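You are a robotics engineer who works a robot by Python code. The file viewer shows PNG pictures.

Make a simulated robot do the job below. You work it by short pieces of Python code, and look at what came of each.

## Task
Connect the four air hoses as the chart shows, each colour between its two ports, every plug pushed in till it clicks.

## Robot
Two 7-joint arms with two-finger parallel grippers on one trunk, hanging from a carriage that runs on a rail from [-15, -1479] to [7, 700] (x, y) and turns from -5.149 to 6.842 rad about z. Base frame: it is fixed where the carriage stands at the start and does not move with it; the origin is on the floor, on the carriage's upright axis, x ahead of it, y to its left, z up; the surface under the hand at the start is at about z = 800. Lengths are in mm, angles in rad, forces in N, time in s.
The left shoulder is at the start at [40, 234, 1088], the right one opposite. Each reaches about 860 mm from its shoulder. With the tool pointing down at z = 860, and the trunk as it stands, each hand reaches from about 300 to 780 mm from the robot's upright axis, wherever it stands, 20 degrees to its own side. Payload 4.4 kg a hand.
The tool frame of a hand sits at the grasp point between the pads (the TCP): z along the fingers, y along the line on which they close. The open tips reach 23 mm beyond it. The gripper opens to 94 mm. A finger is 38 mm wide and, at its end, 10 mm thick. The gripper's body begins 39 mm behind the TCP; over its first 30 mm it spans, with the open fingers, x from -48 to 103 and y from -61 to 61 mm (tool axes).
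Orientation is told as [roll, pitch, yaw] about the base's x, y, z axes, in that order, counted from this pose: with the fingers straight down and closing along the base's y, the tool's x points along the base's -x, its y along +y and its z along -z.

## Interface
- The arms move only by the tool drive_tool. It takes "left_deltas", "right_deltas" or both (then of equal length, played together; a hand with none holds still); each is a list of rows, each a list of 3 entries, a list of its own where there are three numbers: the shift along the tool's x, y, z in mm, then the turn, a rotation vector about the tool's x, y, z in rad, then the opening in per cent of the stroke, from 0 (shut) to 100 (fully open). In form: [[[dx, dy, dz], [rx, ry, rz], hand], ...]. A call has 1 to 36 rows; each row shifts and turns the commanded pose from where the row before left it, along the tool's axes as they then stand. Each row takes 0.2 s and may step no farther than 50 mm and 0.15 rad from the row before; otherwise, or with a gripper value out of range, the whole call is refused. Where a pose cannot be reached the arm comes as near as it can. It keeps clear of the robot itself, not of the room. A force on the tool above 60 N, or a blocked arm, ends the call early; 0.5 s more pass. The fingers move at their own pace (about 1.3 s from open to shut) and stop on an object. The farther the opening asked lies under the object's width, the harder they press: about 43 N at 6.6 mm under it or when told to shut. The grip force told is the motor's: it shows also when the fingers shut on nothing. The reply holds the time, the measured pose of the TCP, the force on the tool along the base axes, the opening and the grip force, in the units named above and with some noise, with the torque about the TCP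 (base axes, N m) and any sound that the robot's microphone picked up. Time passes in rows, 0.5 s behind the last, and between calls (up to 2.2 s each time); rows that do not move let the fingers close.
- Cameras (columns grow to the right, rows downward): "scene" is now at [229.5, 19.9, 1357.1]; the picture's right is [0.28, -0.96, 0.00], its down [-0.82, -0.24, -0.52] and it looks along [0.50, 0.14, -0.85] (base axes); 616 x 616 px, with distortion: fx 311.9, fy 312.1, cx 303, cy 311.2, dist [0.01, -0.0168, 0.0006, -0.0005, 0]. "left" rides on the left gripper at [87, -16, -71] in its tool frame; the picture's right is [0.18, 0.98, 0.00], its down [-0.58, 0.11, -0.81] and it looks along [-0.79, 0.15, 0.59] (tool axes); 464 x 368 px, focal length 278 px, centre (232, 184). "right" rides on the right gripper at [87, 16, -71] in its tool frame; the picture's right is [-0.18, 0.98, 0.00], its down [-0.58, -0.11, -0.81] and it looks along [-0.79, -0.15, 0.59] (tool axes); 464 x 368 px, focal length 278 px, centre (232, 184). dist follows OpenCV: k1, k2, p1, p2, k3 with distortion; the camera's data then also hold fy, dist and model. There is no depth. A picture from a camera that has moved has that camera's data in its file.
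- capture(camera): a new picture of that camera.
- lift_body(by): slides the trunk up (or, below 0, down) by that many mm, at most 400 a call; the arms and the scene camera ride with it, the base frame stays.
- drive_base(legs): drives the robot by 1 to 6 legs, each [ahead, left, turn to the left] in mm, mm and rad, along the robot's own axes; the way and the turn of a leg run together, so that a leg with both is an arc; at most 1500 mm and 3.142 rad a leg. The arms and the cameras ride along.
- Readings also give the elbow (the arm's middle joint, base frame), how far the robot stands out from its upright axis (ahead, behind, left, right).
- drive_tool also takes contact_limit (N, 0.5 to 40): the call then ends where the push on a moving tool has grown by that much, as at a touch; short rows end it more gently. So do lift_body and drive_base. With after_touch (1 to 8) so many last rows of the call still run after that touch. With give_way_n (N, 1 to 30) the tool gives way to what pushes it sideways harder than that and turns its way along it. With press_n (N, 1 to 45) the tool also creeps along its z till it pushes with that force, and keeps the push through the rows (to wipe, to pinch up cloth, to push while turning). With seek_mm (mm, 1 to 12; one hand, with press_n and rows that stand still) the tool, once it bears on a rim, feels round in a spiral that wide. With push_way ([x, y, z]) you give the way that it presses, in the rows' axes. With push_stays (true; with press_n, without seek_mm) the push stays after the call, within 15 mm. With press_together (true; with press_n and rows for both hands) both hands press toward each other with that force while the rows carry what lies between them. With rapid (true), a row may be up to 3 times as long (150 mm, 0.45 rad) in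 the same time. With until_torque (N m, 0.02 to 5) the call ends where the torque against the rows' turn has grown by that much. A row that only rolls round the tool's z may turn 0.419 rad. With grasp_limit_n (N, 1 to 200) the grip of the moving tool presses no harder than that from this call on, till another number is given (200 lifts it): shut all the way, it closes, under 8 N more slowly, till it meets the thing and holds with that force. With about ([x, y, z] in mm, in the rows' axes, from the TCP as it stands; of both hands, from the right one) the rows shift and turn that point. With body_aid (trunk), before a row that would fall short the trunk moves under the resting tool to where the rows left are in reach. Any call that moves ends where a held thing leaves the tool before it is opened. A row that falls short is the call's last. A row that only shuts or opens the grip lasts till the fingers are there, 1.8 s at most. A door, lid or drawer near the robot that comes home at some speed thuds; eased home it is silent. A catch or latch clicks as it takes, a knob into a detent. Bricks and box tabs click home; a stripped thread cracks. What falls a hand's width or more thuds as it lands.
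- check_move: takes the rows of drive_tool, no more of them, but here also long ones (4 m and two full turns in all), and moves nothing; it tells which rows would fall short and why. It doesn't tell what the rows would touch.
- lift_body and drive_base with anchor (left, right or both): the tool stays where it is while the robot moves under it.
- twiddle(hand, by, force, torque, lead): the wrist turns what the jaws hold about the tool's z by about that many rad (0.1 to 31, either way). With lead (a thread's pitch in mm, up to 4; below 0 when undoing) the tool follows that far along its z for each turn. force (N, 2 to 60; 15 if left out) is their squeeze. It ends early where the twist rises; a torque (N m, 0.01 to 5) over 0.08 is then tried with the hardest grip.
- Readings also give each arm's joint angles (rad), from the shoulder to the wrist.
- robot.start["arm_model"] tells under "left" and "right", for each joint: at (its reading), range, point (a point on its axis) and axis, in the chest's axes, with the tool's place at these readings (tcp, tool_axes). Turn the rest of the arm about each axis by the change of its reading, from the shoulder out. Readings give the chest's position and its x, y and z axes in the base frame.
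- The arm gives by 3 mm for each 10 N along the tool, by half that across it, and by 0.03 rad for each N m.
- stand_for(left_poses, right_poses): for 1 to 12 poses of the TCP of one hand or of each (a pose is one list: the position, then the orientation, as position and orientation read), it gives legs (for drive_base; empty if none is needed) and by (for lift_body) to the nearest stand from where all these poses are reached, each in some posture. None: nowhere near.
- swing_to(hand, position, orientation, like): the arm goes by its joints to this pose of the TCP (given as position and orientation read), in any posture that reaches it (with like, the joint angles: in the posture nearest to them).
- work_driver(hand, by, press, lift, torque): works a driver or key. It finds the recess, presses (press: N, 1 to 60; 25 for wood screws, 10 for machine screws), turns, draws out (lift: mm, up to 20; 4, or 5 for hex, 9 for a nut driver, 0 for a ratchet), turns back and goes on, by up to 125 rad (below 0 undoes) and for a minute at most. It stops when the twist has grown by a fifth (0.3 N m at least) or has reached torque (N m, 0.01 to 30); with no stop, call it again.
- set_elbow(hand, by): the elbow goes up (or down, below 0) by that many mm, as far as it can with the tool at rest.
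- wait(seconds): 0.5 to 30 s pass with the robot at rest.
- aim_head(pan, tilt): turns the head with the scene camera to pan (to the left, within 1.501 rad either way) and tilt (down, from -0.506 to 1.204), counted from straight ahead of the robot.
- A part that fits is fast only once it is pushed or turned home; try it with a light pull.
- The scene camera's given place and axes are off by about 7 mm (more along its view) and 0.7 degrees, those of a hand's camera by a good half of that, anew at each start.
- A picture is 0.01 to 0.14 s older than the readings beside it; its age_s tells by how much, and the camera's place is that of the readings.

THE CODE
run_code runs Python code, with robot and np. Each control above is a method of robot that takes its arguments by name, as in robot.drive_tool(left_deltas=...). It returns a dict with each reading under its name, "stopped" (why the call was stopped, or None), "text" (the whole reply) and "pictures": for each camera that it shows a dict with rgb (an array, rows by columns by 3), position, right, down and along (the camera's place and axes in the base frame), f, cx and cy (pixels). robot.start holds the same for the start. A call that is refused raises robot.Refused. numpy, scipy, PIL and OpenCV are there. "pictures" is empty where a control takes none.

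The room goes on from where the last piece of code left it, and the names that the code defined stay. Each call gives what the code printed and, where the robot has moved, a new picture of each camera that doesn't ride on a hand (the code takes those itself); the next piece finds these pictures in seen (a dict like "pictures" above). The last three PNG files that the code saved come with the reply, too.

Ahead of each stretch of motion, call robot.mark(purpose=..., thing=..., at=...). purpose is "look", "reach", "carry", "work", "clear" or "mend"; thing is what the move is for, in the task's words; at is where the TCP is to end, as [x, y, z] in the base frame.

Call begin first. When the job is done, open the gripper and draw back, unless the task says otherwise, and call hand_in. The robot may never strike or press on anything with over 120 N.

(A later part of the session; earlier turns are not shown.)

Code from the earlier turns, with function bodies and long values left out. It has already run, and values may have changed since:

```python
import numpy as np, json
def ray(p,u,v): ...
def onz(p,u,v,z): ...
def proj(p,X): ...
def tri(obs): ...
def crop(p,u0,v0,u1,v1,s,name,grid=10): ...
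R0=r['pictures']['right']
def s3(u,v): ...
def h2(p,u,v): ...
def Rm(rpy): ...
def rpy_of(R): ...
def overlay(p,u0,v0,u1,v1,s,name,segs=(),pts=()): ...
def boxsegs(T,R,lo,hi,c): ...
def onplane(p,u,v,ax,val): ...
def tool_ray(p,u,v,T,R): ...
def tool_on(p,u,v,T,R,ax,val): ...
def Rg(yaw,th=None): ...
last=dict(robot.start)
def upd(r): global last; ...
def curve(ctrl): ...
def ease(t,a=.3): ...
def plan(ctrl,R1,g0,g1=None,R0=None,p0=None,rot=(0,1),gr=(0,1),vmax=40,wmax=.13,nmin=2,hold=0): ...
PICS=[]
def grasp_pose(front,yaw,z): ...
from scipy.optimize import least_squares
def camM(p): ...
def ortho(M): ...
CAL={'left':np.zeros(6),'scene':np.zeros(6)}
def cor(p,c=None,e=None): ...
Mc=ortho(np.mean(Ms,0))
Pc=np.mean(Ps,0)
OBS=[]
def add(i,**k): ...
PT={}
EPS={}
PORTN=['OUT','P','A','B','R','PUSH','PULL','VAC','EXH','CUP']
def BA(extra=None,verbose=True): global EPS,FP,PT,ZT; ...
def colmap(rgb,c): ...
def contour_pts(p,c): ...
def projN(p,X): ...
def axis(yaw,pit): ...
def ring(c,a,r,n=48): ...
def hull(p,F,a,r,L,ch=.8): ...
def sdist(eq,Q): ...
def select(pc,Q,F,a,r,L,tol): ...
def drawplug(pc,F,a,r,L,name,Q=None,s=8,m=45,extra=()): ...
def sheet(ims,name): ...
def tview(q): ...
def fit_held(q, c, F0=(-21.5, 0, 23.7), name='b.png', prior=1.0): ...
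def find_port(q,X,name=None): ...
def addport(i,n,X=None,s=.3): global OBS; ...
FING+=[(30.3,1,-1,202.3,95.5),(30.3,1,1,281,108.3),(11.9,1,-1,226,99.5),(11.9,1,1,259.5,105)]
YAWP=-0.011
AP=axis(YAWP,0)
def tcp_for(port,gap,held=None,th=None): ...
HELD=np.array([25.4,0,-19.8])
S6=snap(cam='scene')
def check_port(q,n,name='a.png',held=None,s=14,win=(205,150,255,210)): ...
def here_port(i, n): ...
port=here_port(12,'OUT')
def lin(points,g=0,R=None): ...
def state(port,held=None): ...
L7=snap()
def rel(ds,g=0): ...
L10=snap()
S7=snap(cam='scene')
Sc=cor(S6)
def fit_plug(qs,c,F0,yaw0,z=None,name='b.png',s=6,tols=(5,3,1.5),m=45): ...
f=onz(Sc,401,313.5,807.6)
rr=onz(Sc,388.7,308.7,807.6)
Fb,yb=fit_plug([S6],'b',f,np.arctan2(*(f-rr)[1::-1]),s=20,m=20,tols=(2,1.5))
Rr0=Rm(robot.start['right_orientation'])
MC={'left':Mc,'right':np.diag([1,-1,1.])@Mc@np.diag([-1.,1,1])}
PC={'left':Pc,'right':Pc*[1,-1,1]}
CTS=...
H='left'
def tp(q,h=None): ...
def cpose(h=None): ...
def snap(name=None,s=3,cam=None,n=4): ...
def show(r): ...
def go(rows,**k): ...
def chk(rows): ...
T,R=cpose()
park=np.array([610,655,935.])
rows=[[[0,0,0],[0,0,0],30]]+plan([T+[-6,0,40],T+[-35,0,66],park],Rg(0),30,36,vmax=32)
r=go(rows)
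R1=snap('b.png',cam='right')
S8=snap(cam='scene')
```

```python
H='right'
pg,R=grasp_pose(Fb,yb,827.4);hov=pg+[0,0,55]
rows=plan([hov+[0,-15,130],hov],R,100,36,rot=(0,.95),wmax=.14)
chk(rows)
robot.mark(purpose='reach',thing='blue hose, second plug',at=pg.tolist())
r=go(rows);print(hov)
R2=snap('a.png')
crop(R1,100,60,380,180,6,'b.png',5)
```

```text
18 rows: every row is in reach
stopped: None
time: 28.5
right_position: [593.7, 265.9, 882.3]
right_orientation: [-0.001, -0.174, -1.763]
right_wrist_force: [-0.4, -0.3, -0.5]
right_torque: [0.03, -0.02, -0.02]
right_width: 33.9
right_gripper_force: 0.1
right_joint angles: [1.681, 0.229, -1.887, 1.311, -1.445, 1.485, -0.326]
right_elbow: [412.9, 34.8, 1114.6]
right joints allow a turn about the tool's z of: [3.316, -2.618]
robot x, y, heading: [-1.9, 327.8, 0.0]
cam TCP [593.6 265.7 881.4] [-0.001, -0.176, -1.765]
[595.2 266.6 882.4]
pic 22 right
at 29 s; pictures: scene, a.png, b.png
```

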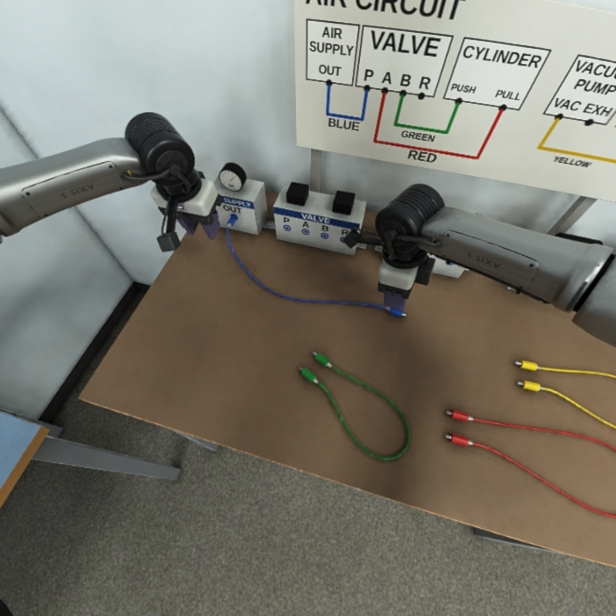

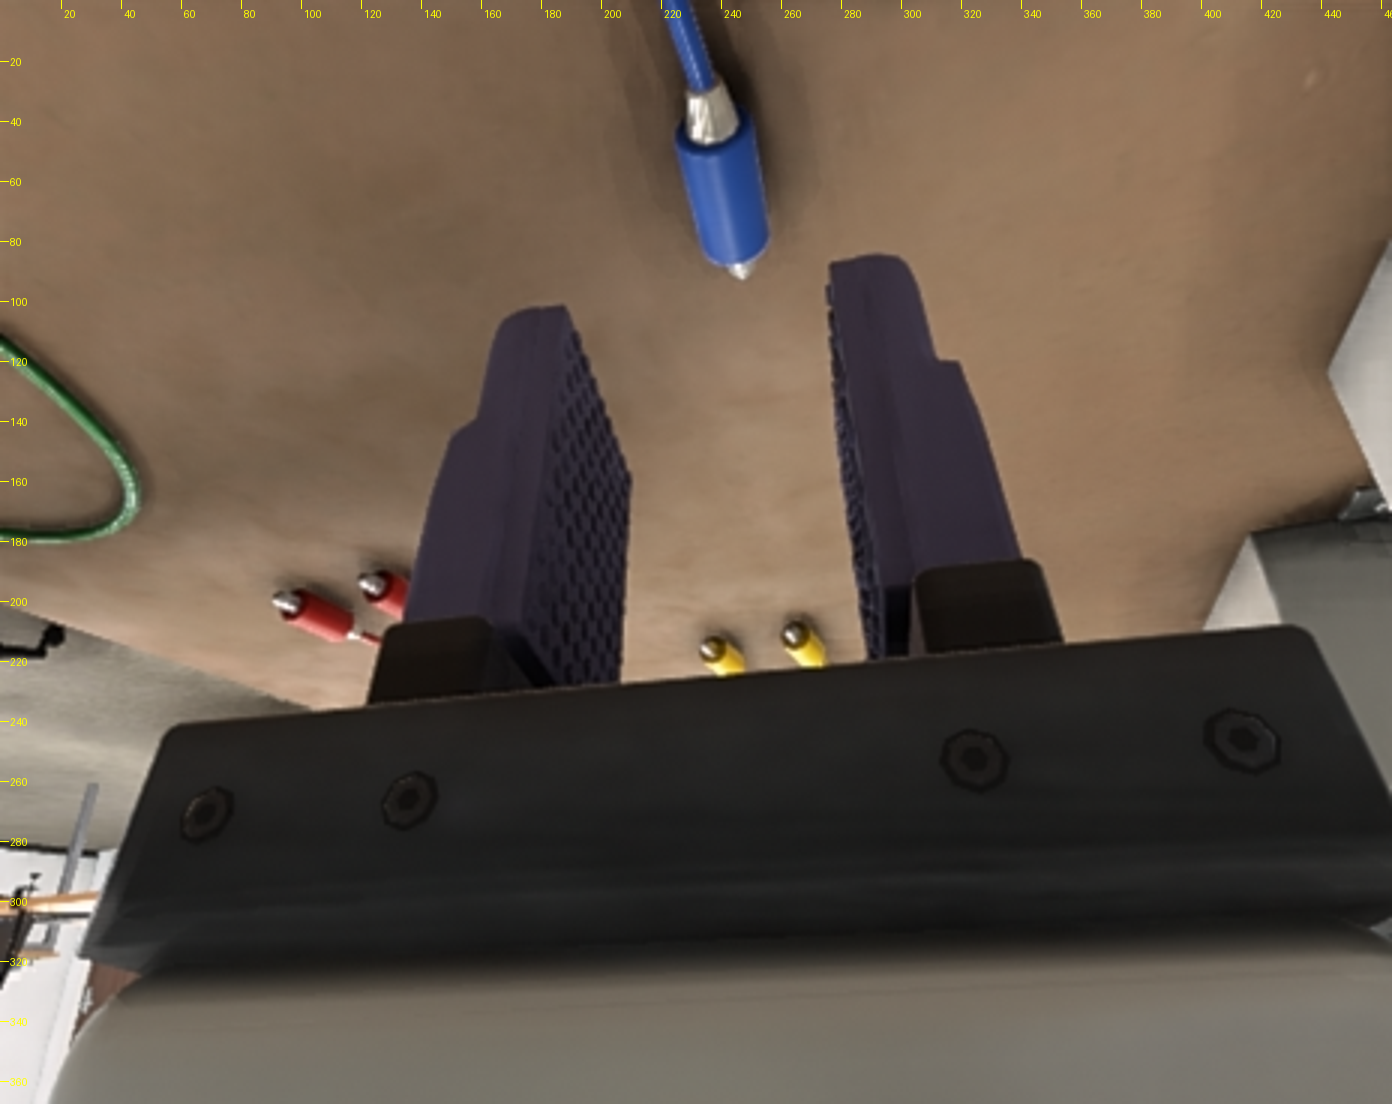

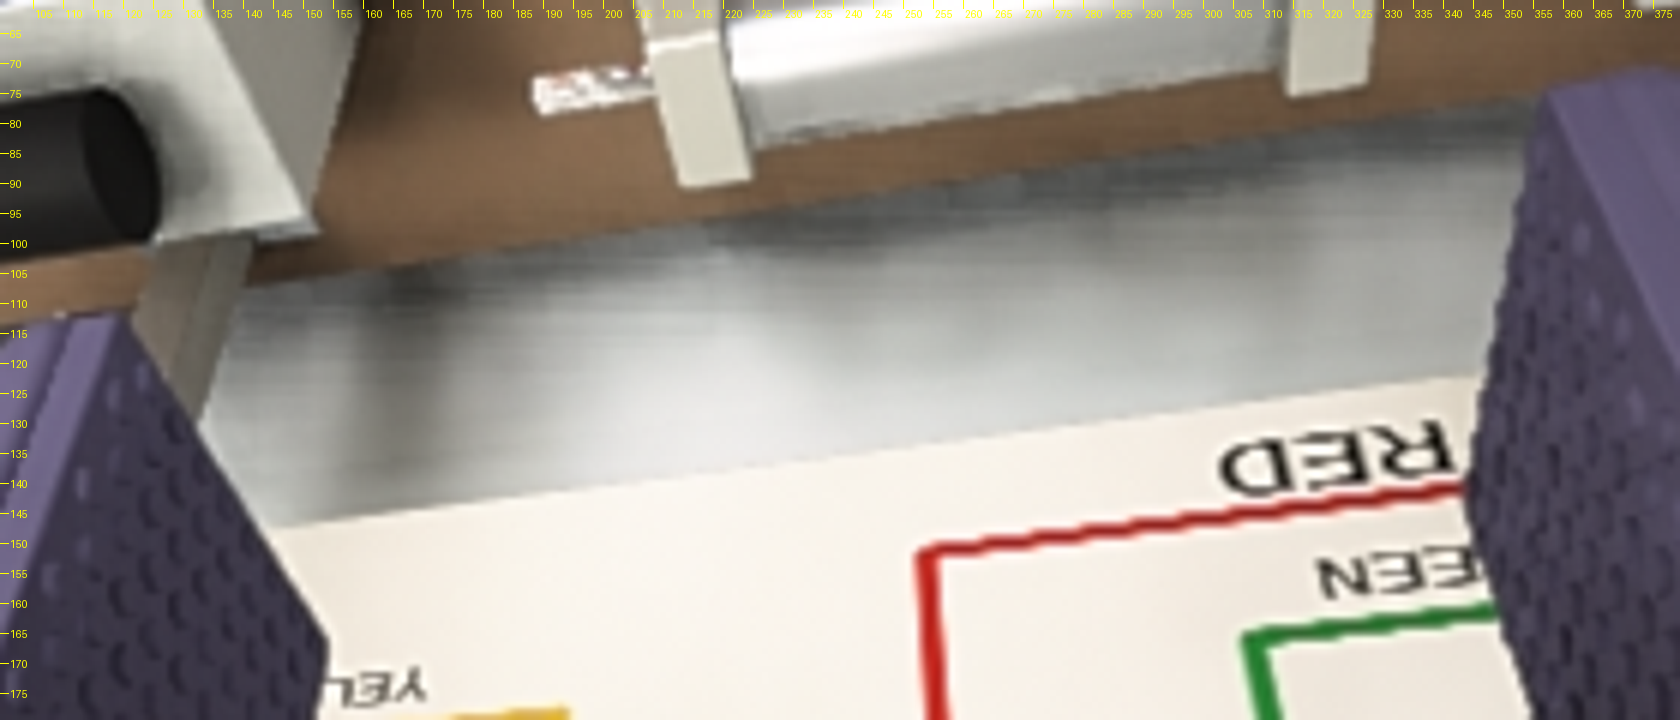

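```python
FINGS={'left':FING,'right':[(94,1,-1,118.3,111.7),(94,-1,-1,154.3,166.5),(94,1,1,357,74.3),(94,-1,1,343.3,142),(33.9,1,-1,188.3,101.3),(33.9,-1,-1,210,159),(33.9,1,1,276.3,86.7)]}
CAMS=['left','right','scene']
def BA(verbose=True):
    global PT,EPS,ZT,FP
    names=sorted({o[1] for o in OBS if sum(1 for q in OBS if q[1]==o[1])>1 or o[1] in PORTN});ob=[o for o in OBS if o[1] in names]
    ids=sorted({o[0] for o in ob});X0=[]
    for n in names:
        if n in PT: X0.append(PT[n]);continue
        oo=[(cor(PICS[o[0]]),o[2],o[3]) for o in ob if o[1]==n]
        X0.append(tri(oo)[0] if len(oo)>1 else onz(*oo[0],845))
    x0=np.r_[CAL['left'],CAL['right'],CAL['scene'],FP,np.zeros(6*len(ids)),np.ravel(X0)]
    def un(x): return dict(zip(CAMS,x[:18].reshape(3,6))),x[18:23],dict(zip(ids,x[23:23+6*len(ids)].reshape(-1,6))),dict(zip(names,x[23+6*len(ids):].reshape(-1,3)))
    def f(x):
        c,k,E,X=un(x);C={i:cor(PICS[i],c[PICS[i]['cam']],E[i]) for i in ids};res=[]
        for i,n,u,v,s in ob: res+=list((proj(C[i],X[n])-[u,v])/s)
        for h in('left','right'):
            ct=cor(CTS[h],c[h])
            for w,sx,sy,u,v in FINGS[h]: res+=list((proj(ct,[sx*k[1],sy*(w/2+k[0]),k[2]])-[u,v])/1.)
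            res+=list(c[h]/[2.5,2.5,4,6,6,6])
        res+=list(c['scene']/[5,5,9,10,10,10])+[(k[0]-.5)/.7,(k[1]-19)/.4,(k[2]-23)/.4,(k[3]-800)/3,(k[4]-k[3]-45)/2]
        for i in ids: res+=list(E[i]/[.45,.45,.45,1.7,1.7,1.7])
        for n in names:
            if n in PORTN: res.append((X[n][2]-k[4])/.3)
            elif n[1:]in('br','bl'): res.append((X[n][2]-k[3])/.3)
            elif n[0] in 'bgry' and n[1] in '1234': res.append((X[n][2]-k[3]-7)/.6)
        return np.array(res)
    s=least_squares(f,x0,loss='soft_l1',f_scale=2,max_nfev=12)
    c,k,EPS,PT=un(s.x);CAL.update(c);ZT=k[3];FP=k
    sd=np.sqrt(np.diag(np.linalg.inv(s.jac.T@s.jac)));sc,sk,_,SX=un(sd)
    print('cost %.1f'%s.cost,len(s.fun),c,'k',k)
    for n in names:
        if verbose or n in PORTN: print(n,PT[n],SX[n])
    for j,o in enumerate(ob):
        e=s.fun[2*j:2*j+2]
        if np.abs(e).max()>2: print('resid',o,e*o[4])
q=dict(R0);q['cam']='right';q['w']=94;PICS.append(q);iR0=len(PICS)-1
CAL['right']=np.array([0,0,0,0,0,0.])
add(20,PULL=(226.3,18.3),PUSH=(296.3,5.8),VAC=(119.3,38.8),EXH=(79.7,45.8));add(iR0,CUP=(190.3,24.8),EXH=(292.3,5.8))
add(22,r1t=(123,194,1),r2t=(94.7,200.5,1),cbr=(443,123,1),b3r=(237.3,41.7,1),b3f=(245,80,1.5));add(13,b3r=(389.2,309),b3f=(401.3,313.5))
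addport(19,'P');add(19,abl=(265,119),abr=(157,103.3),vbl=(105.7,95));add(12,vbl=(57,95.3))
BA(False)
for n in('PULL','PUSH','VAC','EXH'): addport(20,n)
addport(iR0,'CUP')
Fb,yb=fit_plug([R2],'b',PT['b3f'],yb,s=10)
```

```text
19 P [58.85, 128.13] pred [ 60.1 128.9] axes [17.6 24.6] [17.1 23.8]
cost 24.5 360 {'left': array([-0.9, -2.1,  1.1, -5. ,  3. ,  2.6]), 'right': array([-3.8,  1.4,  1.6, -0.9,  3.5,  2.6]), 'scene': array([-2.2,  3.3, -3. , -7.7,  3.4,  7.5])} k [  1.   18.3  23.  800.4 844.3]
A [725.8 480.7 844.4] [0.8 0.4 0.7]
B [725.1 436.7 844.4] [0.6 0.5 0.7]
CUP [ 717.2 -216.7  844.3] [1.1 1.  0.7]
EXH [718.9 -69.5 844.4] [0.8 0.7 0.7]
OUT [727.9 654.3 844.2] [0.9 0.5 0.7]
P [726.  525.  844.3] [0.8 0.6 0.7]
PULL [722.  163.4 844.4] [0.7 0.5 0.7]
PUSH [723.6 263.5 844.3] [0.7 0.5 0.7]
R [724.8 392.9 844.3] [0.6 0.5 0.7]
VAC [720.   -3.5 844.3] [0.9 0.7 0.7]
20 PULL [226.22, 18.91] pred [226.7  18.4] axes [ 6.6 14.1] [ 5.5 12.5]
20 PUSH [300.56, 5.31] pred [297.    5.4] axes [4.1 6.9] [ 5.8 13.4]
20 VAC [118.9, 39.06] pred [119.5  38.7] axes [ 5.5 13.6] [ 4.9 11.9]
20 EXH [79.68, 46.4] pred [80.1 46.1] axes [ 5.6 13.5] [ 4.6 11.9]
23 CUP [190.22, 25.08] pred [190.8  25.2] axes [ 6.  13.5] [ 5.3 12.2]
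plug front [591.4 240.4 807.4] yaw deg -100.6 r 6.74 [143]
at 29 s; pictures: b.png
```

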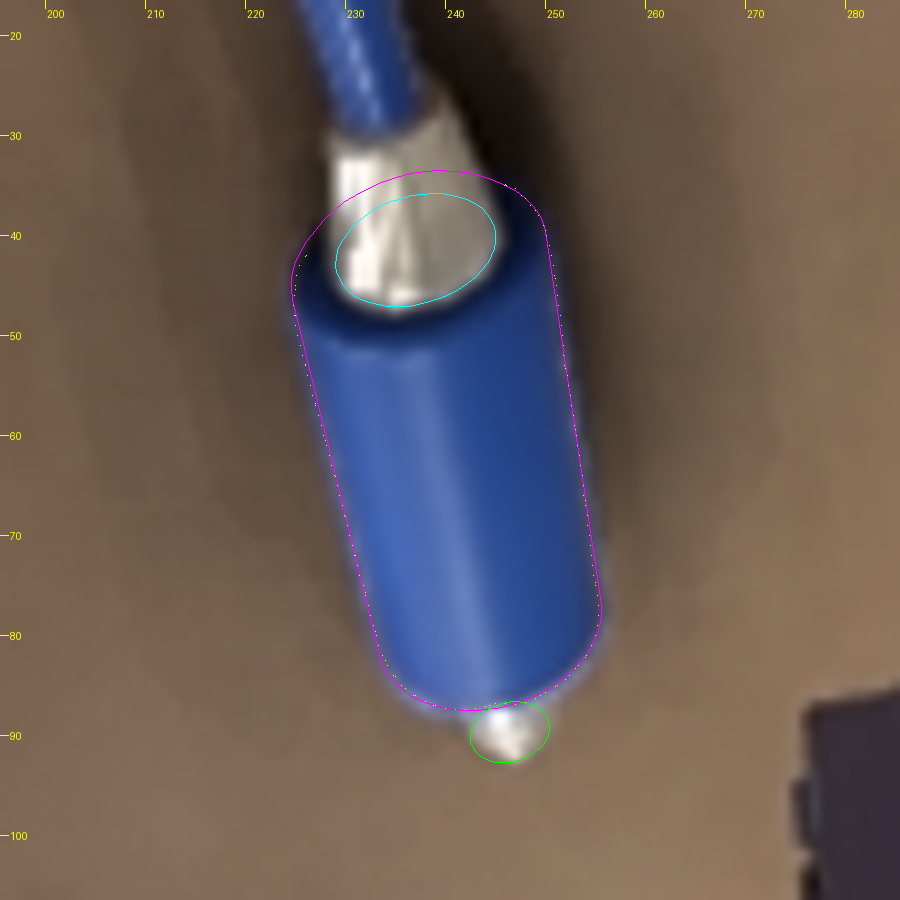

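```python
OBS=[o for o in OBS if not(o[0]==20 and o[1]=='PUSH')];add(20,PUSH=(296.3,6.1))
pg,R=grasp_pose(Fb,yb,827.4)
rows=plan([pg+[0,0,22],pg],R,36,28,rot=(0,.6),vmax=16)+[[[0,0,0],[0,0,0],0]]
r=go(rows);print(pg)
R3=snap('a.png')
def plugview(q,h=None):
    h=q['cam'];R=Rg(0);t=cor(CTS[h]);v=dict(t);v['position']=R@t['position'];v['rgb']=np.clip((q['rgb']/255.)**.6*255,0,255).astype(np.uint8)
    for k in('right','down','along'): v[k]=R@t[k]
    return v
def heldpic(q,held,pit=0): return drawplug(plugview(q),np.array(held,float),axis(0,pit),7,26.2,None,None,9,40)
T,R=cpose();hd=Rg(0)@R.T@(Fb-T);print('held by geometry',hd)
sheet([heldpic(R3,[hd[0],0,hd[2]]),heldpic(L7,HELD)],'b.png')
```

```text
stopped: None
time: 30.6
right_position: [596.1, 266.3, 827.2]
right_orientation: [-0.002, -0.176, -1.753]
right_wrist_force: [-0.3, -0.5, 0.0]
right_torque: [0.01, -0.02, -0.03]
right_width: 12.5
right_gripper_force: 43.4
right_joint angles: [1.613, 0.204, -1.941, 1.267, -1.478, 1.405, -0.346]
right_elbow: [414.5, 45.3, 1088.2]
right joints allow a turn about the tool's z of: [3.316, -2.618]
robot x, y, heading: [-1.9, 327.9, 0.0]
cam TCP [595.9 267.6 827.6] [-0.002, -0.175, -1.752]
[596.1 265.7 827.4]
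pic 24 right
held by geometry [ 27.5   0.5 -20.2]
at 31 s; pictures: scene, a.png, b.png
```

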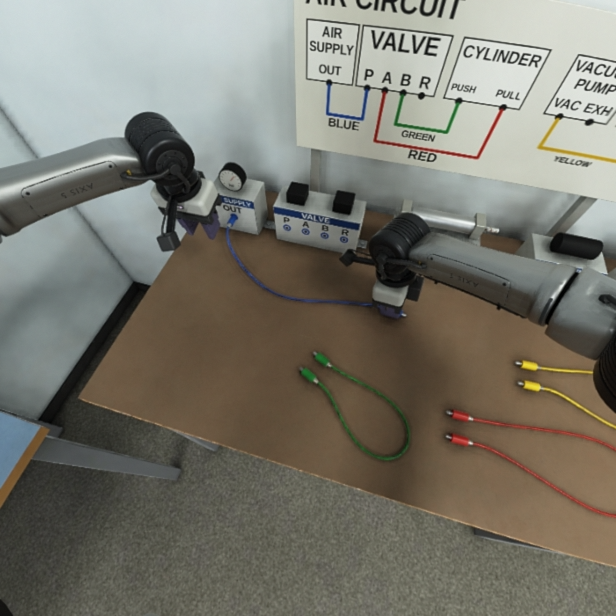

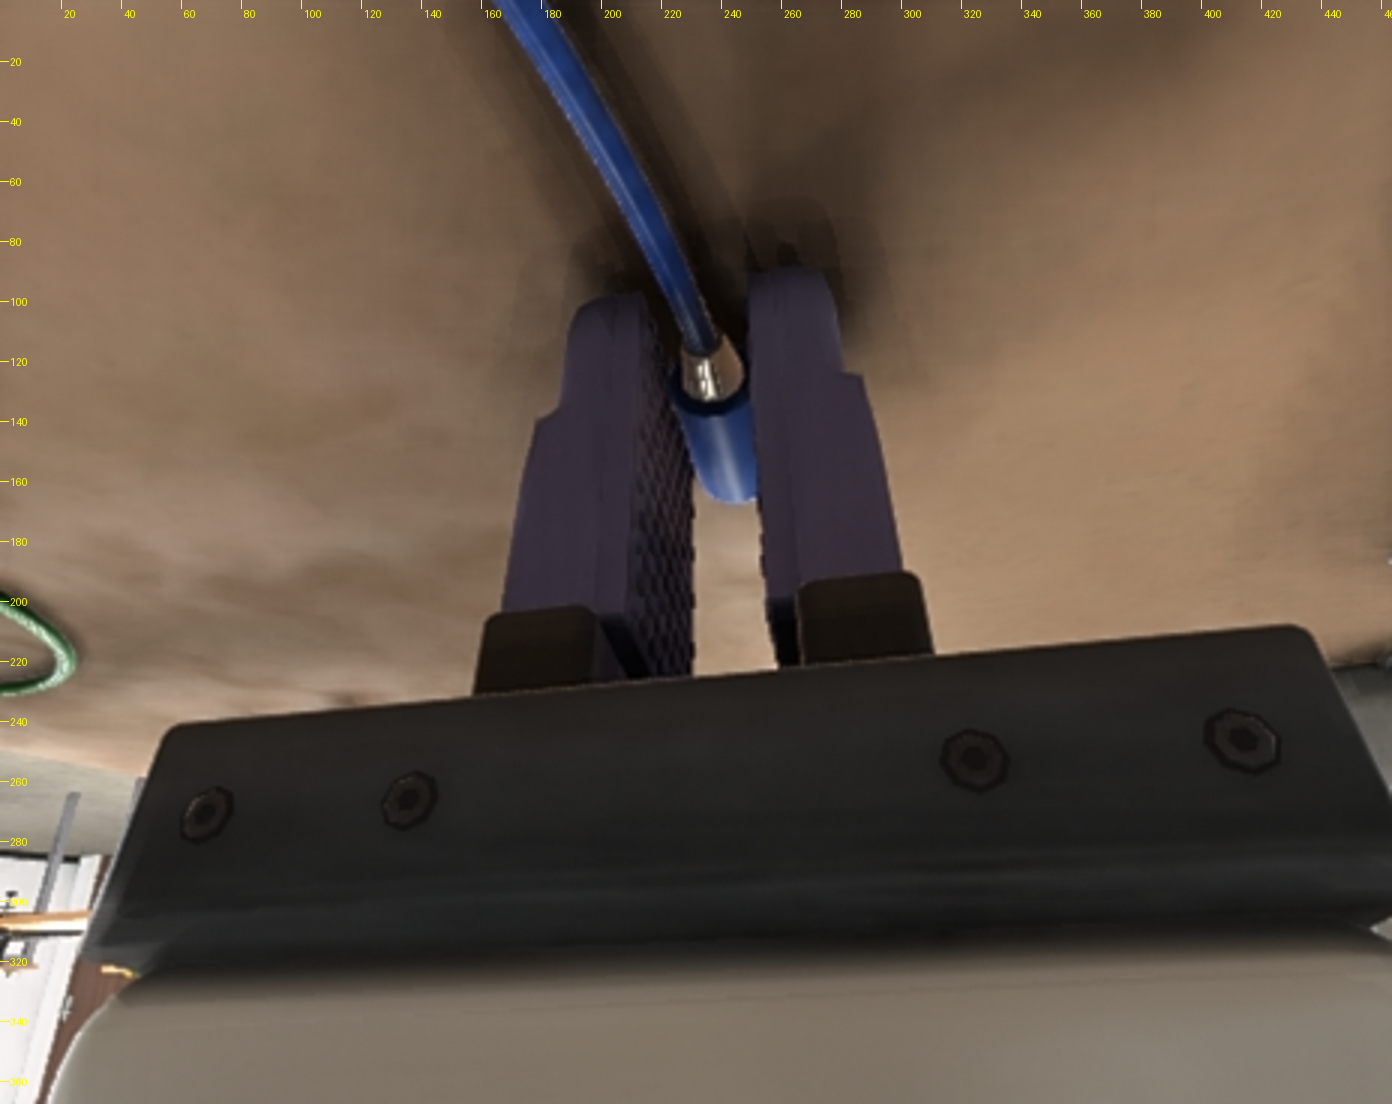

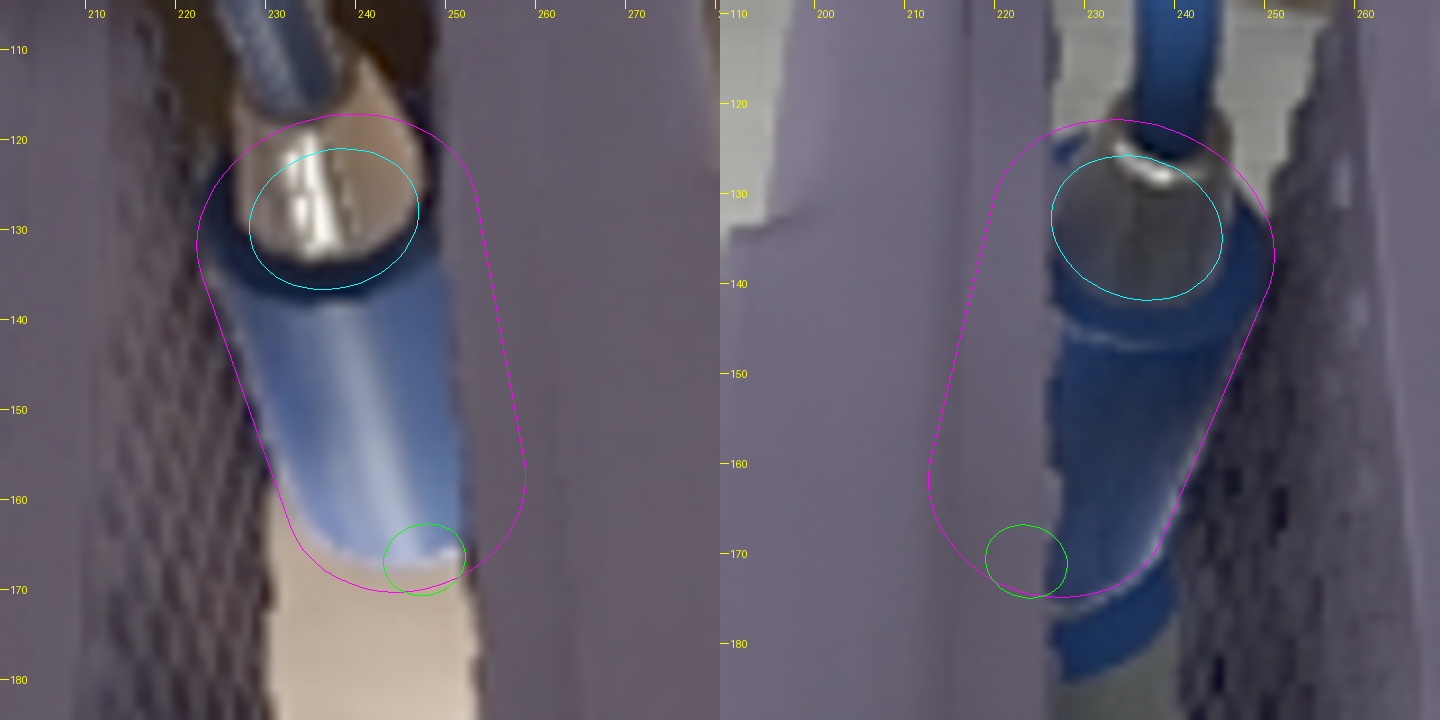

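```python
HELD=np.array([25.7,0,-20.5])
T,R=cpose()
rows=plan([T+[3,0,45],[622,272,900]],Rg(np.radians(-55)),0,rot=(.15,1),wmax=.14)
chk(rows)
robot.mark(purpose='carry',thing='blue hose, second plug, to VALVE P',at=[699,525,865])
r=go(rows)
r=upd(robot.drive_base(legs=[[2,214,0]]));show(r)
R4=snap('a.png');S9=snap(cam='scene')
```

```text
9 rows: every row is in reach
stopped: None
time: 32.7
right_position: [622.8, 272.0, 901.2]
right_orientation: [0.002, -0.173, -0.964]
right_wrist_force: [-0.1, -0.4, 0.6]
right_torque: [-0.02, -0.04, -0.01]
right_width: 12.5
right_gripper_force: 43.5
right_joint angles: [1.705, 0.222, -1.874, 1.285, -1.527, 1.419, -1.129]
right_elbow: [414.7, 41.3, 1123.8]
right joints allow a turn about the tool's z of: [4.189, -1.745]
robot x, y, heading: [-1.9, 327.9, 0.0]
cam TCP [621.5 271.2 898.8] [0.001, -0.177, -0.965]
stopped: None
time: 34.8
right_position: [624.8, 492.4, 899.3]
right_orientation: [0.002, -0.173, -0.965]
right_wrist_force: [1.0, -0.2, -0.8]
right_torque: [0.03, 0.05, -0.04]
right_width: 12.5
right_gripper_force: 43.4
right_joint angles: [1.703, 0.223, -1.874, 1.286, -1.527, 1.419, -1.126]
right_elbow: [415.3, 257.3, 1125.7]
robot x, y, heading: [10.2, 546.9, -0.004]
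pic 25 right
pic 26 scene
at 35 s; pictures: scene, a.png
```

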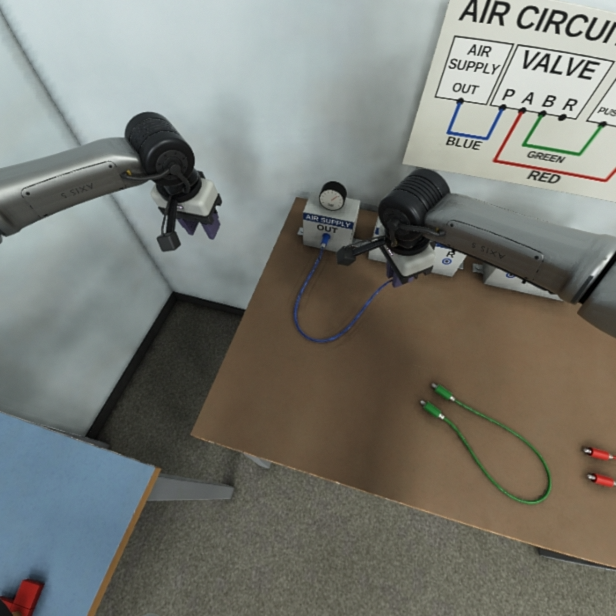

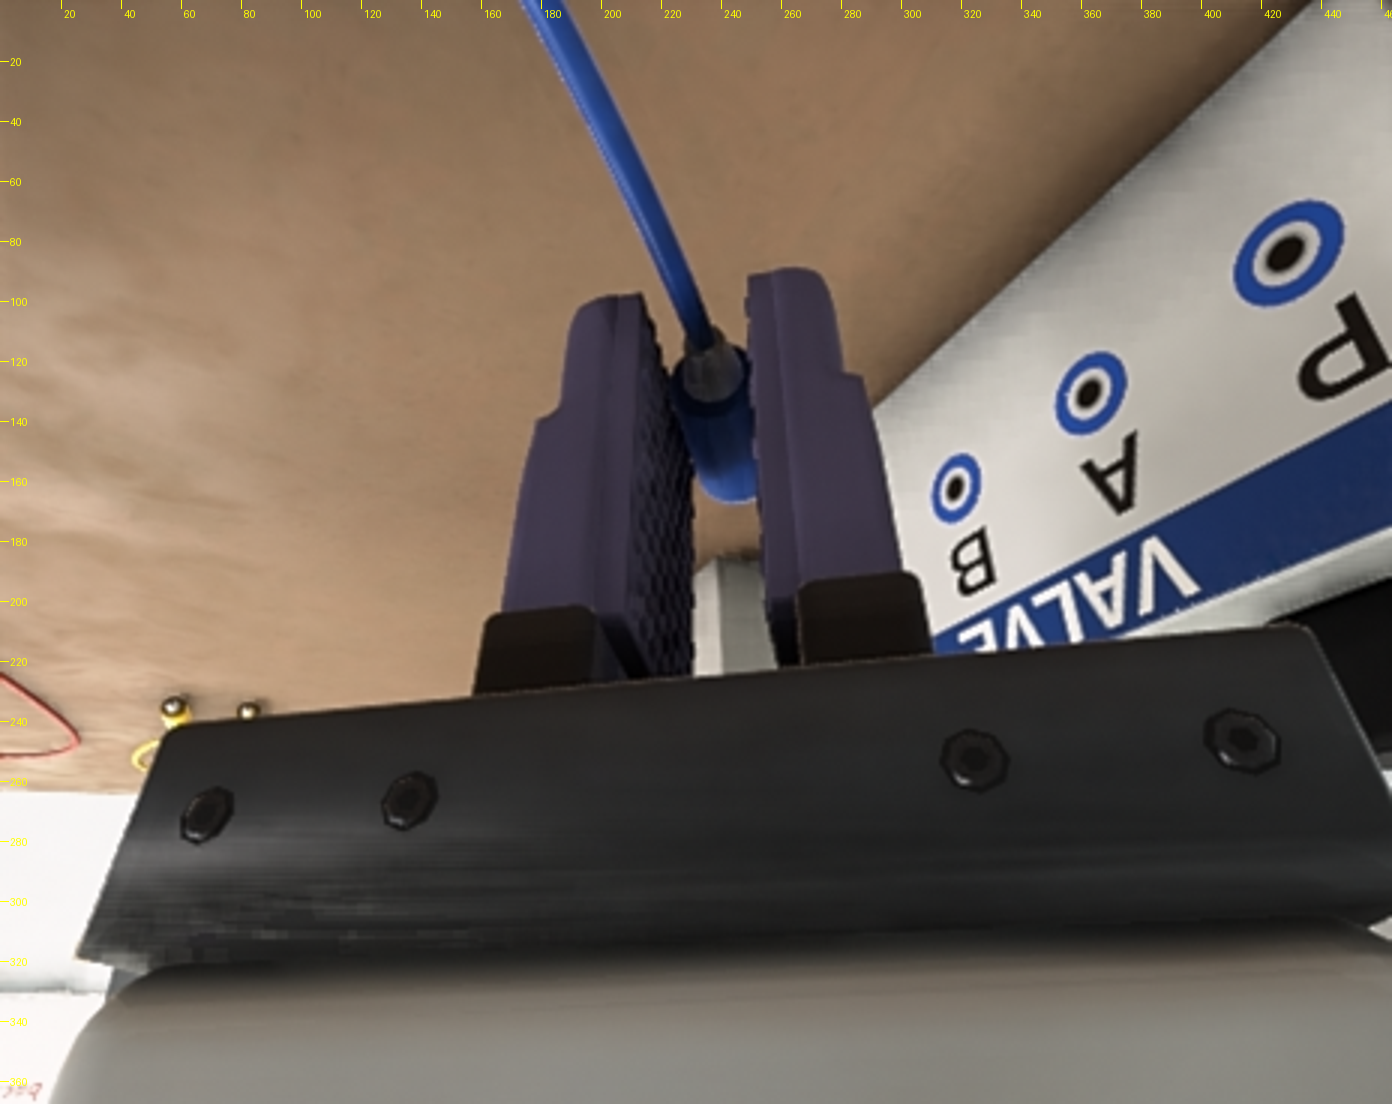

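```python
for n in('P','A','B'): addport(25,n)
FINGS['right']+=[(12.5,1,-1,213.5,97),(12.5,1,1,249,91)]
add(24,b3r=(236.5,125.3,1))
BA(False)
pre=tcp_for(PT['P'],18)
rows=plan([[632,520,880],pre-[26,0,0],pre],Rg(YAWP),0,rot=(0,.8),vmax=30,wmax=.14)
chk(rows)
r=go(rows);print(pre)
R5=snap('b.png');check_port(R5,'P',win=(215,140,275,210),s=12)
```

```text
25 P [428.12, 84.35] pred [433.3  82.3] axes [27.1 42.1] [27. 42.]
25 A [362.48, 130.9] pred [366.2 130. ] axes [20.5 29.5] [20.3 29.1]
25 B [318.0, 162.53] pred [320.7 161.9] axes [15.4 23.7] [15.  23.2]
cost 29.5 384 {'left': array([-0.9, -1.9,  0.6, -4.4,  2.8,  2.2]), 'right': array([-4.1,  1.7,  0.8, -0.4,  6. ,  2.7]), 'scene': array([-2.2,  3.1, -3.3, -8.2,  3.4,  7. ])} k [  1.1  18.4  22.9 800.6 844.8]
A [724.9 480.6 844.9] [0.6 0.4 0.6]
B [724.4 436.6 844.9] [0.5 0.4 0.6]
CUP [ 717.3 -216.7  844.8] [1.  0.9 0.7]
EXH [718.7 -69.3 844.9] [0.8 0.7 0.7]
OUT [727.1 653.9 844.6] [0.9 0.5 0.6]
P [725.3 524.6 844.8] [0.7 0.4 0.6]
PULL [721.6 163.5 844.8] [0.7 0.4 0.6]
PUSH [723.1 263.6 844.8] [0.7 0.5 0.7]
R [724.1 392.8 844.7] [0.5 0.5 0.6]
VAC [719.6  -3.5 844.8] [0.8 0.7 0.7]
12 rows: every row is in reach
stopped: None
time: 37.6
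right_position: [683.0, 525.2, 864.7]
right_orientation: [0.0, -0.176, -0.015]
right_wrist_force: [0.7, -0.1, -0.2]
right_torque: [-0.01, 0.02, -0.02]
right_width: 12.5
right_gripper_force: 42.6
right_joint angles: [1.587, 0.106, -1.817, 0.981, -1.562, 1.265, -2.234]
right_elbow: [422.8, 306.1, 1084.8]
right joints allow a turn about the tool's z of: [5.236, -0.698]
robot x, y, heading: [10.2, 547.3, -0.004]
cam TCP [682.6 525.3 864.1] [0.0, -0.177, -0.017]
[681.6 525.  865.3]
pic 27 right
gap 16.9 port minus axis [-0.  -0.   1.2]
at 38 s; pictures: scene, b.png, a.png
```

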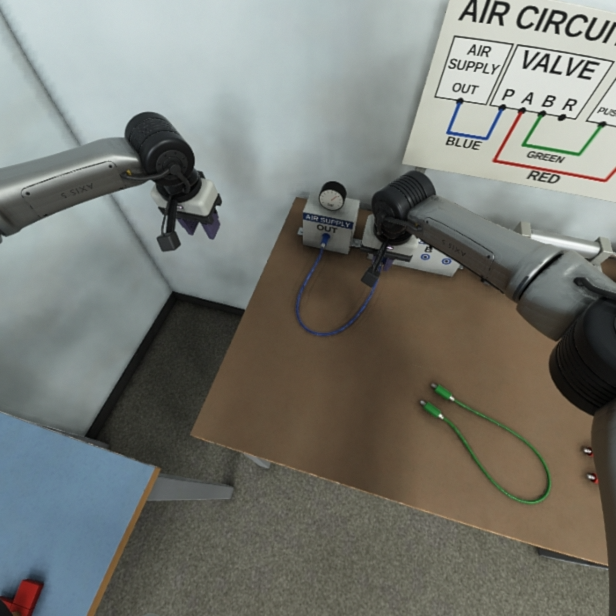

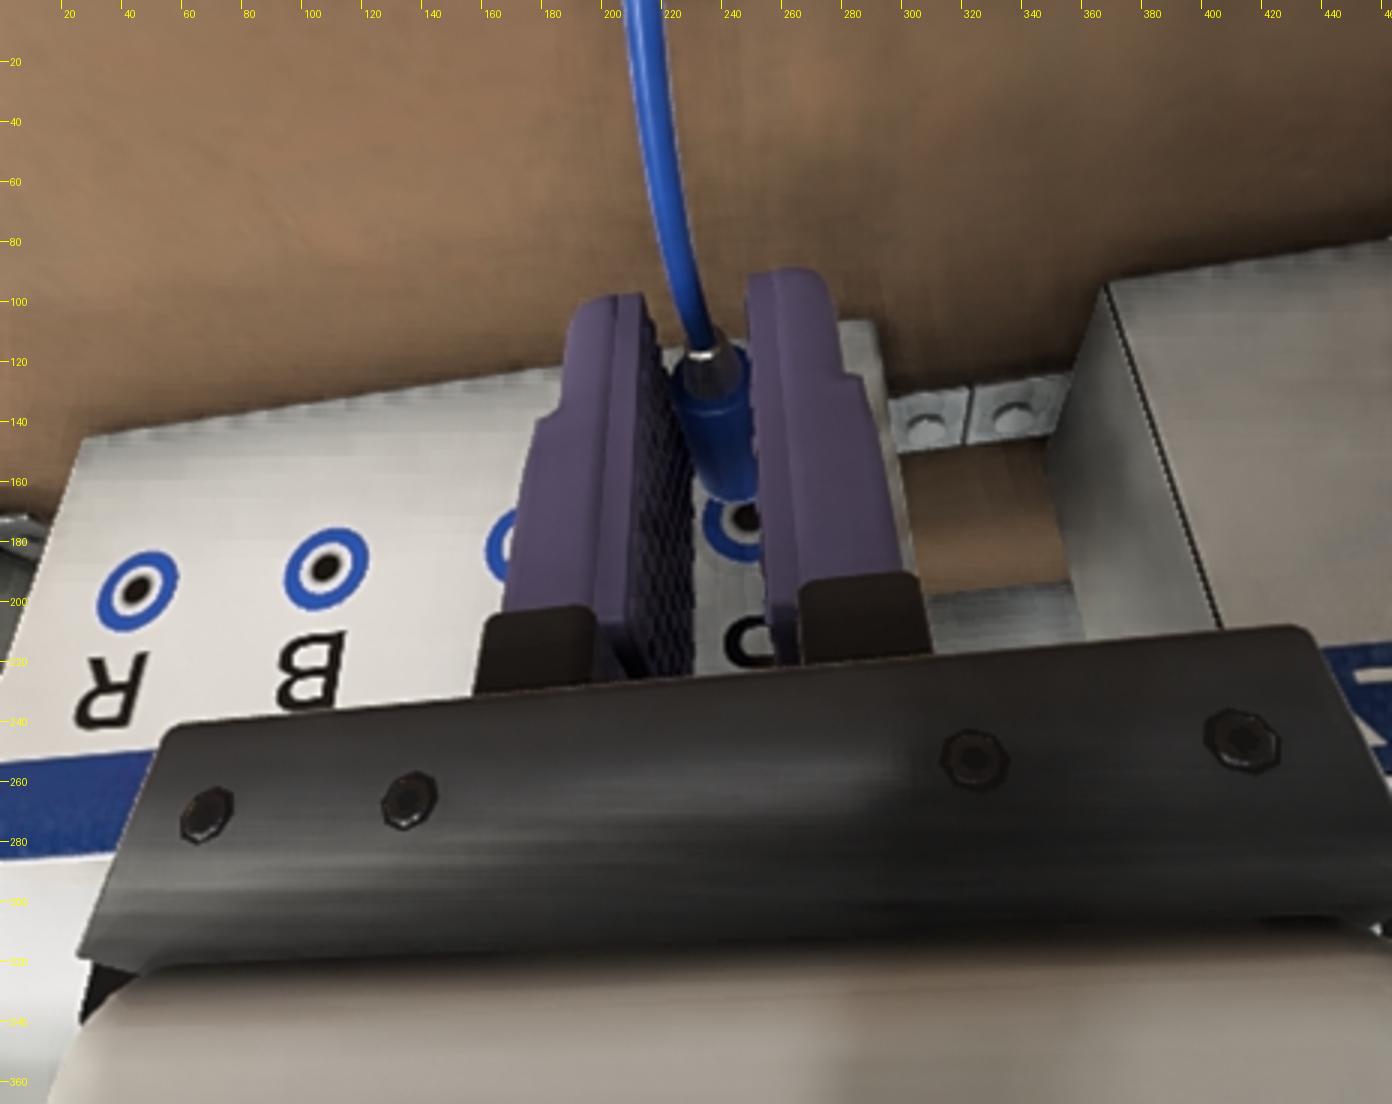

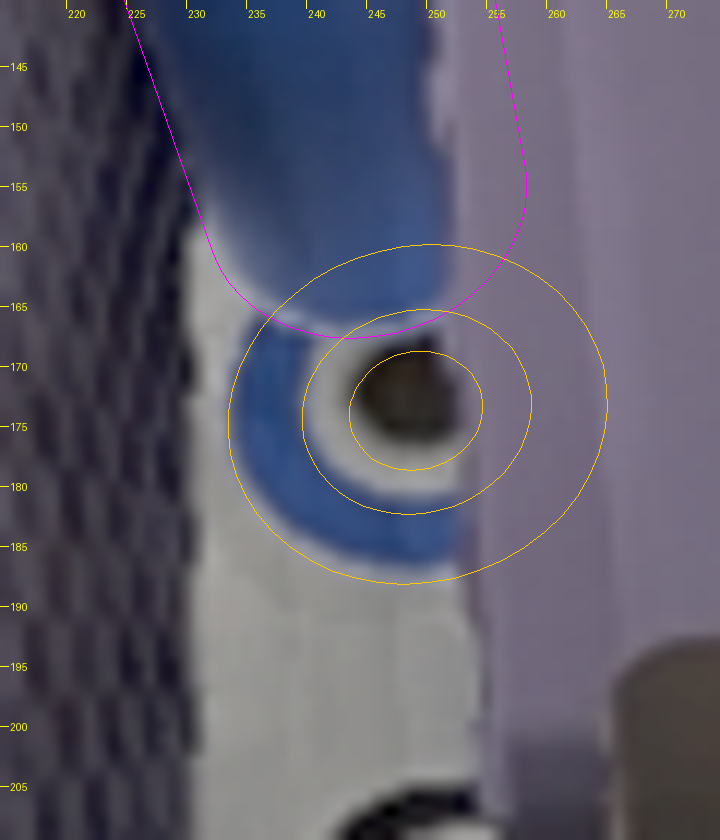

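```python
def aim(q,n,u,v,held=None):
    held=HELD if held is None else held
    port=onplane(cor(q),u,v,0,PT[n][0]);T,R=tp(q);F=T+R@Rg(0).T@held;d=port-F;gap=d@AP;lat=d-gap*AP
    print('port',port,'gap %.1f'%gap,'lateral',lat);return port,gap,lat
def push_rows(gap,lat,over=5.):
    gs=[gap-3,gap-6];g=gap-6
    n=int(np.ceil((g+over)/1.8));gs+=list(np.linspace(g,-over,n+1)[1:])
    ds=[];p=gap
    for i,x in enumerate(gs): ds.append((p-x)*AP+(lat/2 if i<2 else 0));p=x
    return rel(ds)
port,gap,lat=aim(R5,'P',249.2,172.2)
robot.mark(purpose='work',thing='push blue plug into VALVE P',at=tcp_for(port,0).tolist())
r=go(push_rows(gap,lat+[0,0,.3]),contact_limit=28);state(port)
R6=snap();check_port(R6,'P',win=(215,110,275,210),s=9)
```

```text
port [725.3 524.6 843.9] gap 16.9 lateral [-0.  -0.   0.2]
stopped: None
time: 40.1
right_position: [699.6, 525.5, 866.6]
right_orientation: [-0.002, -0.167, -0.015]
right_wrist_force: [-9.9, -3.9, 2.8]
right_torque: [-0.03, 0.13, -0.1]
right_width: 12.5
right_gripper_force: 42.7
right_joint angles: [1.571, 0.049, -1.803, 0.833, -1.541, 1.285, -2.33]
right_elbow: [420.5, 323.5, 1078.4]
right joints allow a turn about the tool's z of: [5.236, -0.524]
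robot x, y, heading: [10.2, 547.2, -0.004]
heard: snap
cam TCP [699.9 524.3 864.7] [-0.004, -0.17, -0.014]
TCP [699.9 524.3 864.7] rpy [-0.004, -0.17, -0.014] gap -0.3 lateral [ 0.   0.8 -0.2]
pic 28 right
gap -0.3 port minus axis [0.  0.7 0.8]
at 40 s; pictures: scene, a.png
```

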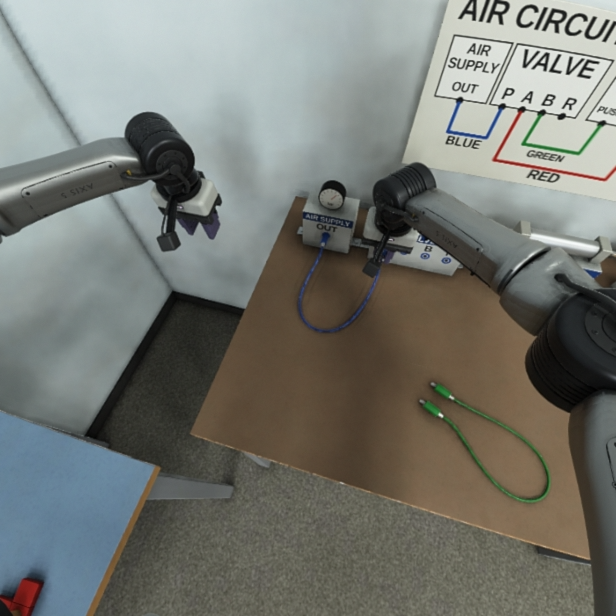

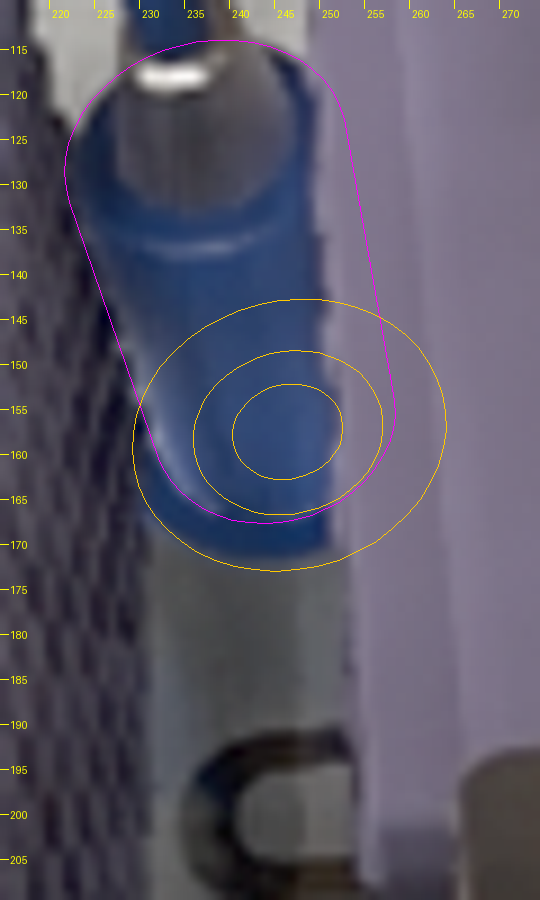

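```python
def pull(d,lat=(0,0,0)):
    l=np.array(lat,float)/2
    return go(rel([-d*.4*AP+l,-d*.35*AP+l,-d*.25*AP,[0,0,0],[0,0,0]]))
robot.mark(purpose='work',thing='light pull on blue plug in VALVE P',at=[698,525,865])
r=pull(7.5,(0,-.4,0));state(port)
S10=snap(cam='scene')
def scene_plug(q,c,front,rear,name='b.png'):
    Sc=cor(q);f=onz(Sc,*front,ZT+7);rr=onz(Sc,*rear,ZT+7)
    return fit_plug([q],c,f,np.arctan2(*(f-rr)[1::-1]),s=16,m=20,tols=(2.5,1.5),name=name)
Fg1,yg1=scene_plug(S8,'g',(316,355.5),(326,363),'a.png')
Fg2,yg2=scene_plug(S8,'g',(302.5,370.5),(313,378.7),'b.png')
```

```text
stopped: None
time: 41.1
right_position: [699.3, 525.2, 866.2]
right_orientation: [-0.001, -0.182, -0.01]
right_wrist_force: [7.3, 0.3, -3.1]
right_mean force: [7.66, 0.4, -2.85]
right_torque: [0.02, -0.06, 0.01]
right_width: 12.5
right_gripper_force: 43.2
right_joint angles: [1.573, 0.07, -1.806, 0.878, -1.552, 1.269, -2.306]
right_elbow: [420.6, 316.2, 1076.8]
right joints allow a turn about the tool's z of: [5.236, -0.698]
robot x, y, heading: [10.2, 547.3, -0.004]
cam TCP [698.7 525.1 864.9] [0.0, -0.182, -0.011]
TCP [698.7 525.1 864.9] rpy [0.0, -0.182, -0.011] gap 0.7 lateral [-0.  -0.2 -0.8]
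pic 29 scene
plug front [457.3 386.  807.6] yaw deg 65.0 r 7.73 [45]
plug front [421.3 402.9 807.6] yaw deg 65.3 r 7.70 [48]
at 41 s; pictures: scene, a.png, b.png
```

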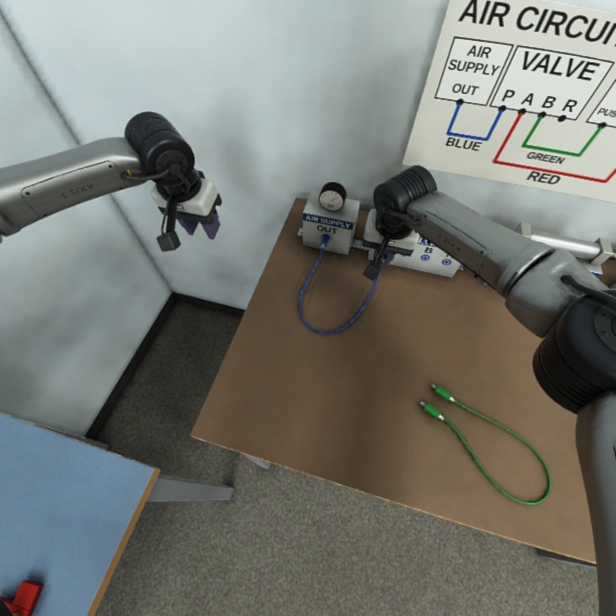

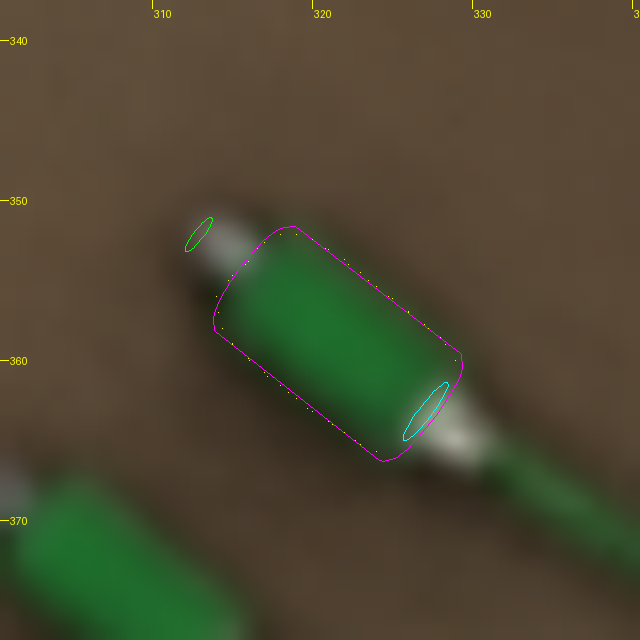

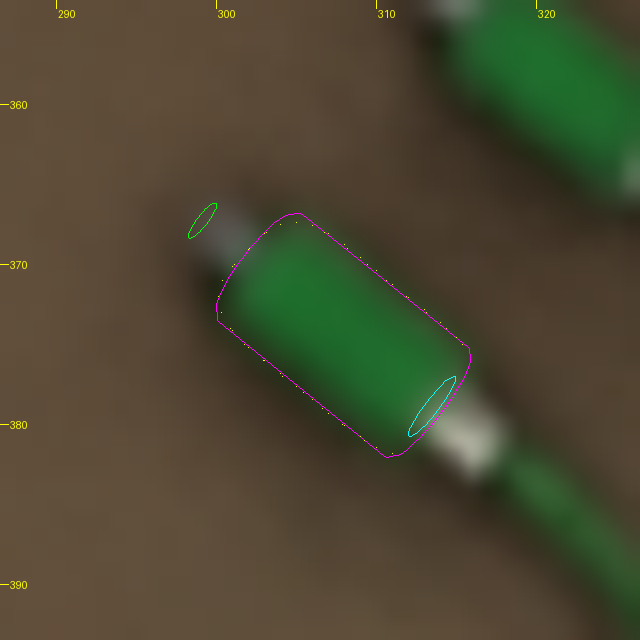

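```python
T,R=cpose()
park=np.array([360,220,960.])
rows=[[[0,0,0],[0,0,0],30]]+plan([T+[-5,0,45],T+[-45,0,85],[500,390,965],park],Rg(0),30,36,vmax=46)
chk(rows)
robot.mark(purpose='clear',thing='blue plug in VALVE P',at=park.tolist())
r=go(rows)
S11=snap(cam='scene');crop(S11,280,170,560,350,6,'a.png')
```

```text
16 rows: every row is in reach
stopped: None
time: 46.8
right_position: [357.2, 219.0, 963.2]
right_orientation: [0.001, -0.168, 0.0]
right_wrist_force: [-0.6, -0.2, 0.7]
right_torque: [0.01, 0.02, 0.02]
right_width: 47.8
right_gripper_force: 0.1
right_joint angles: [1.932, 1.381, -1.815, 2.443, -1.588, 1.506, -2.084]
right_elbow: [141.2, -50.0, 1112.3]
right joints allow a turn about the tool's z of: [5.061, -0.873]
robot x, y, heading: [10.2, 547.3, -0.004]
cam TCP [356.  219.1 962.1] [0.002, -0.169, 0.0]
pic 30 scene
at 47 s; pictures: scene, a.png
```

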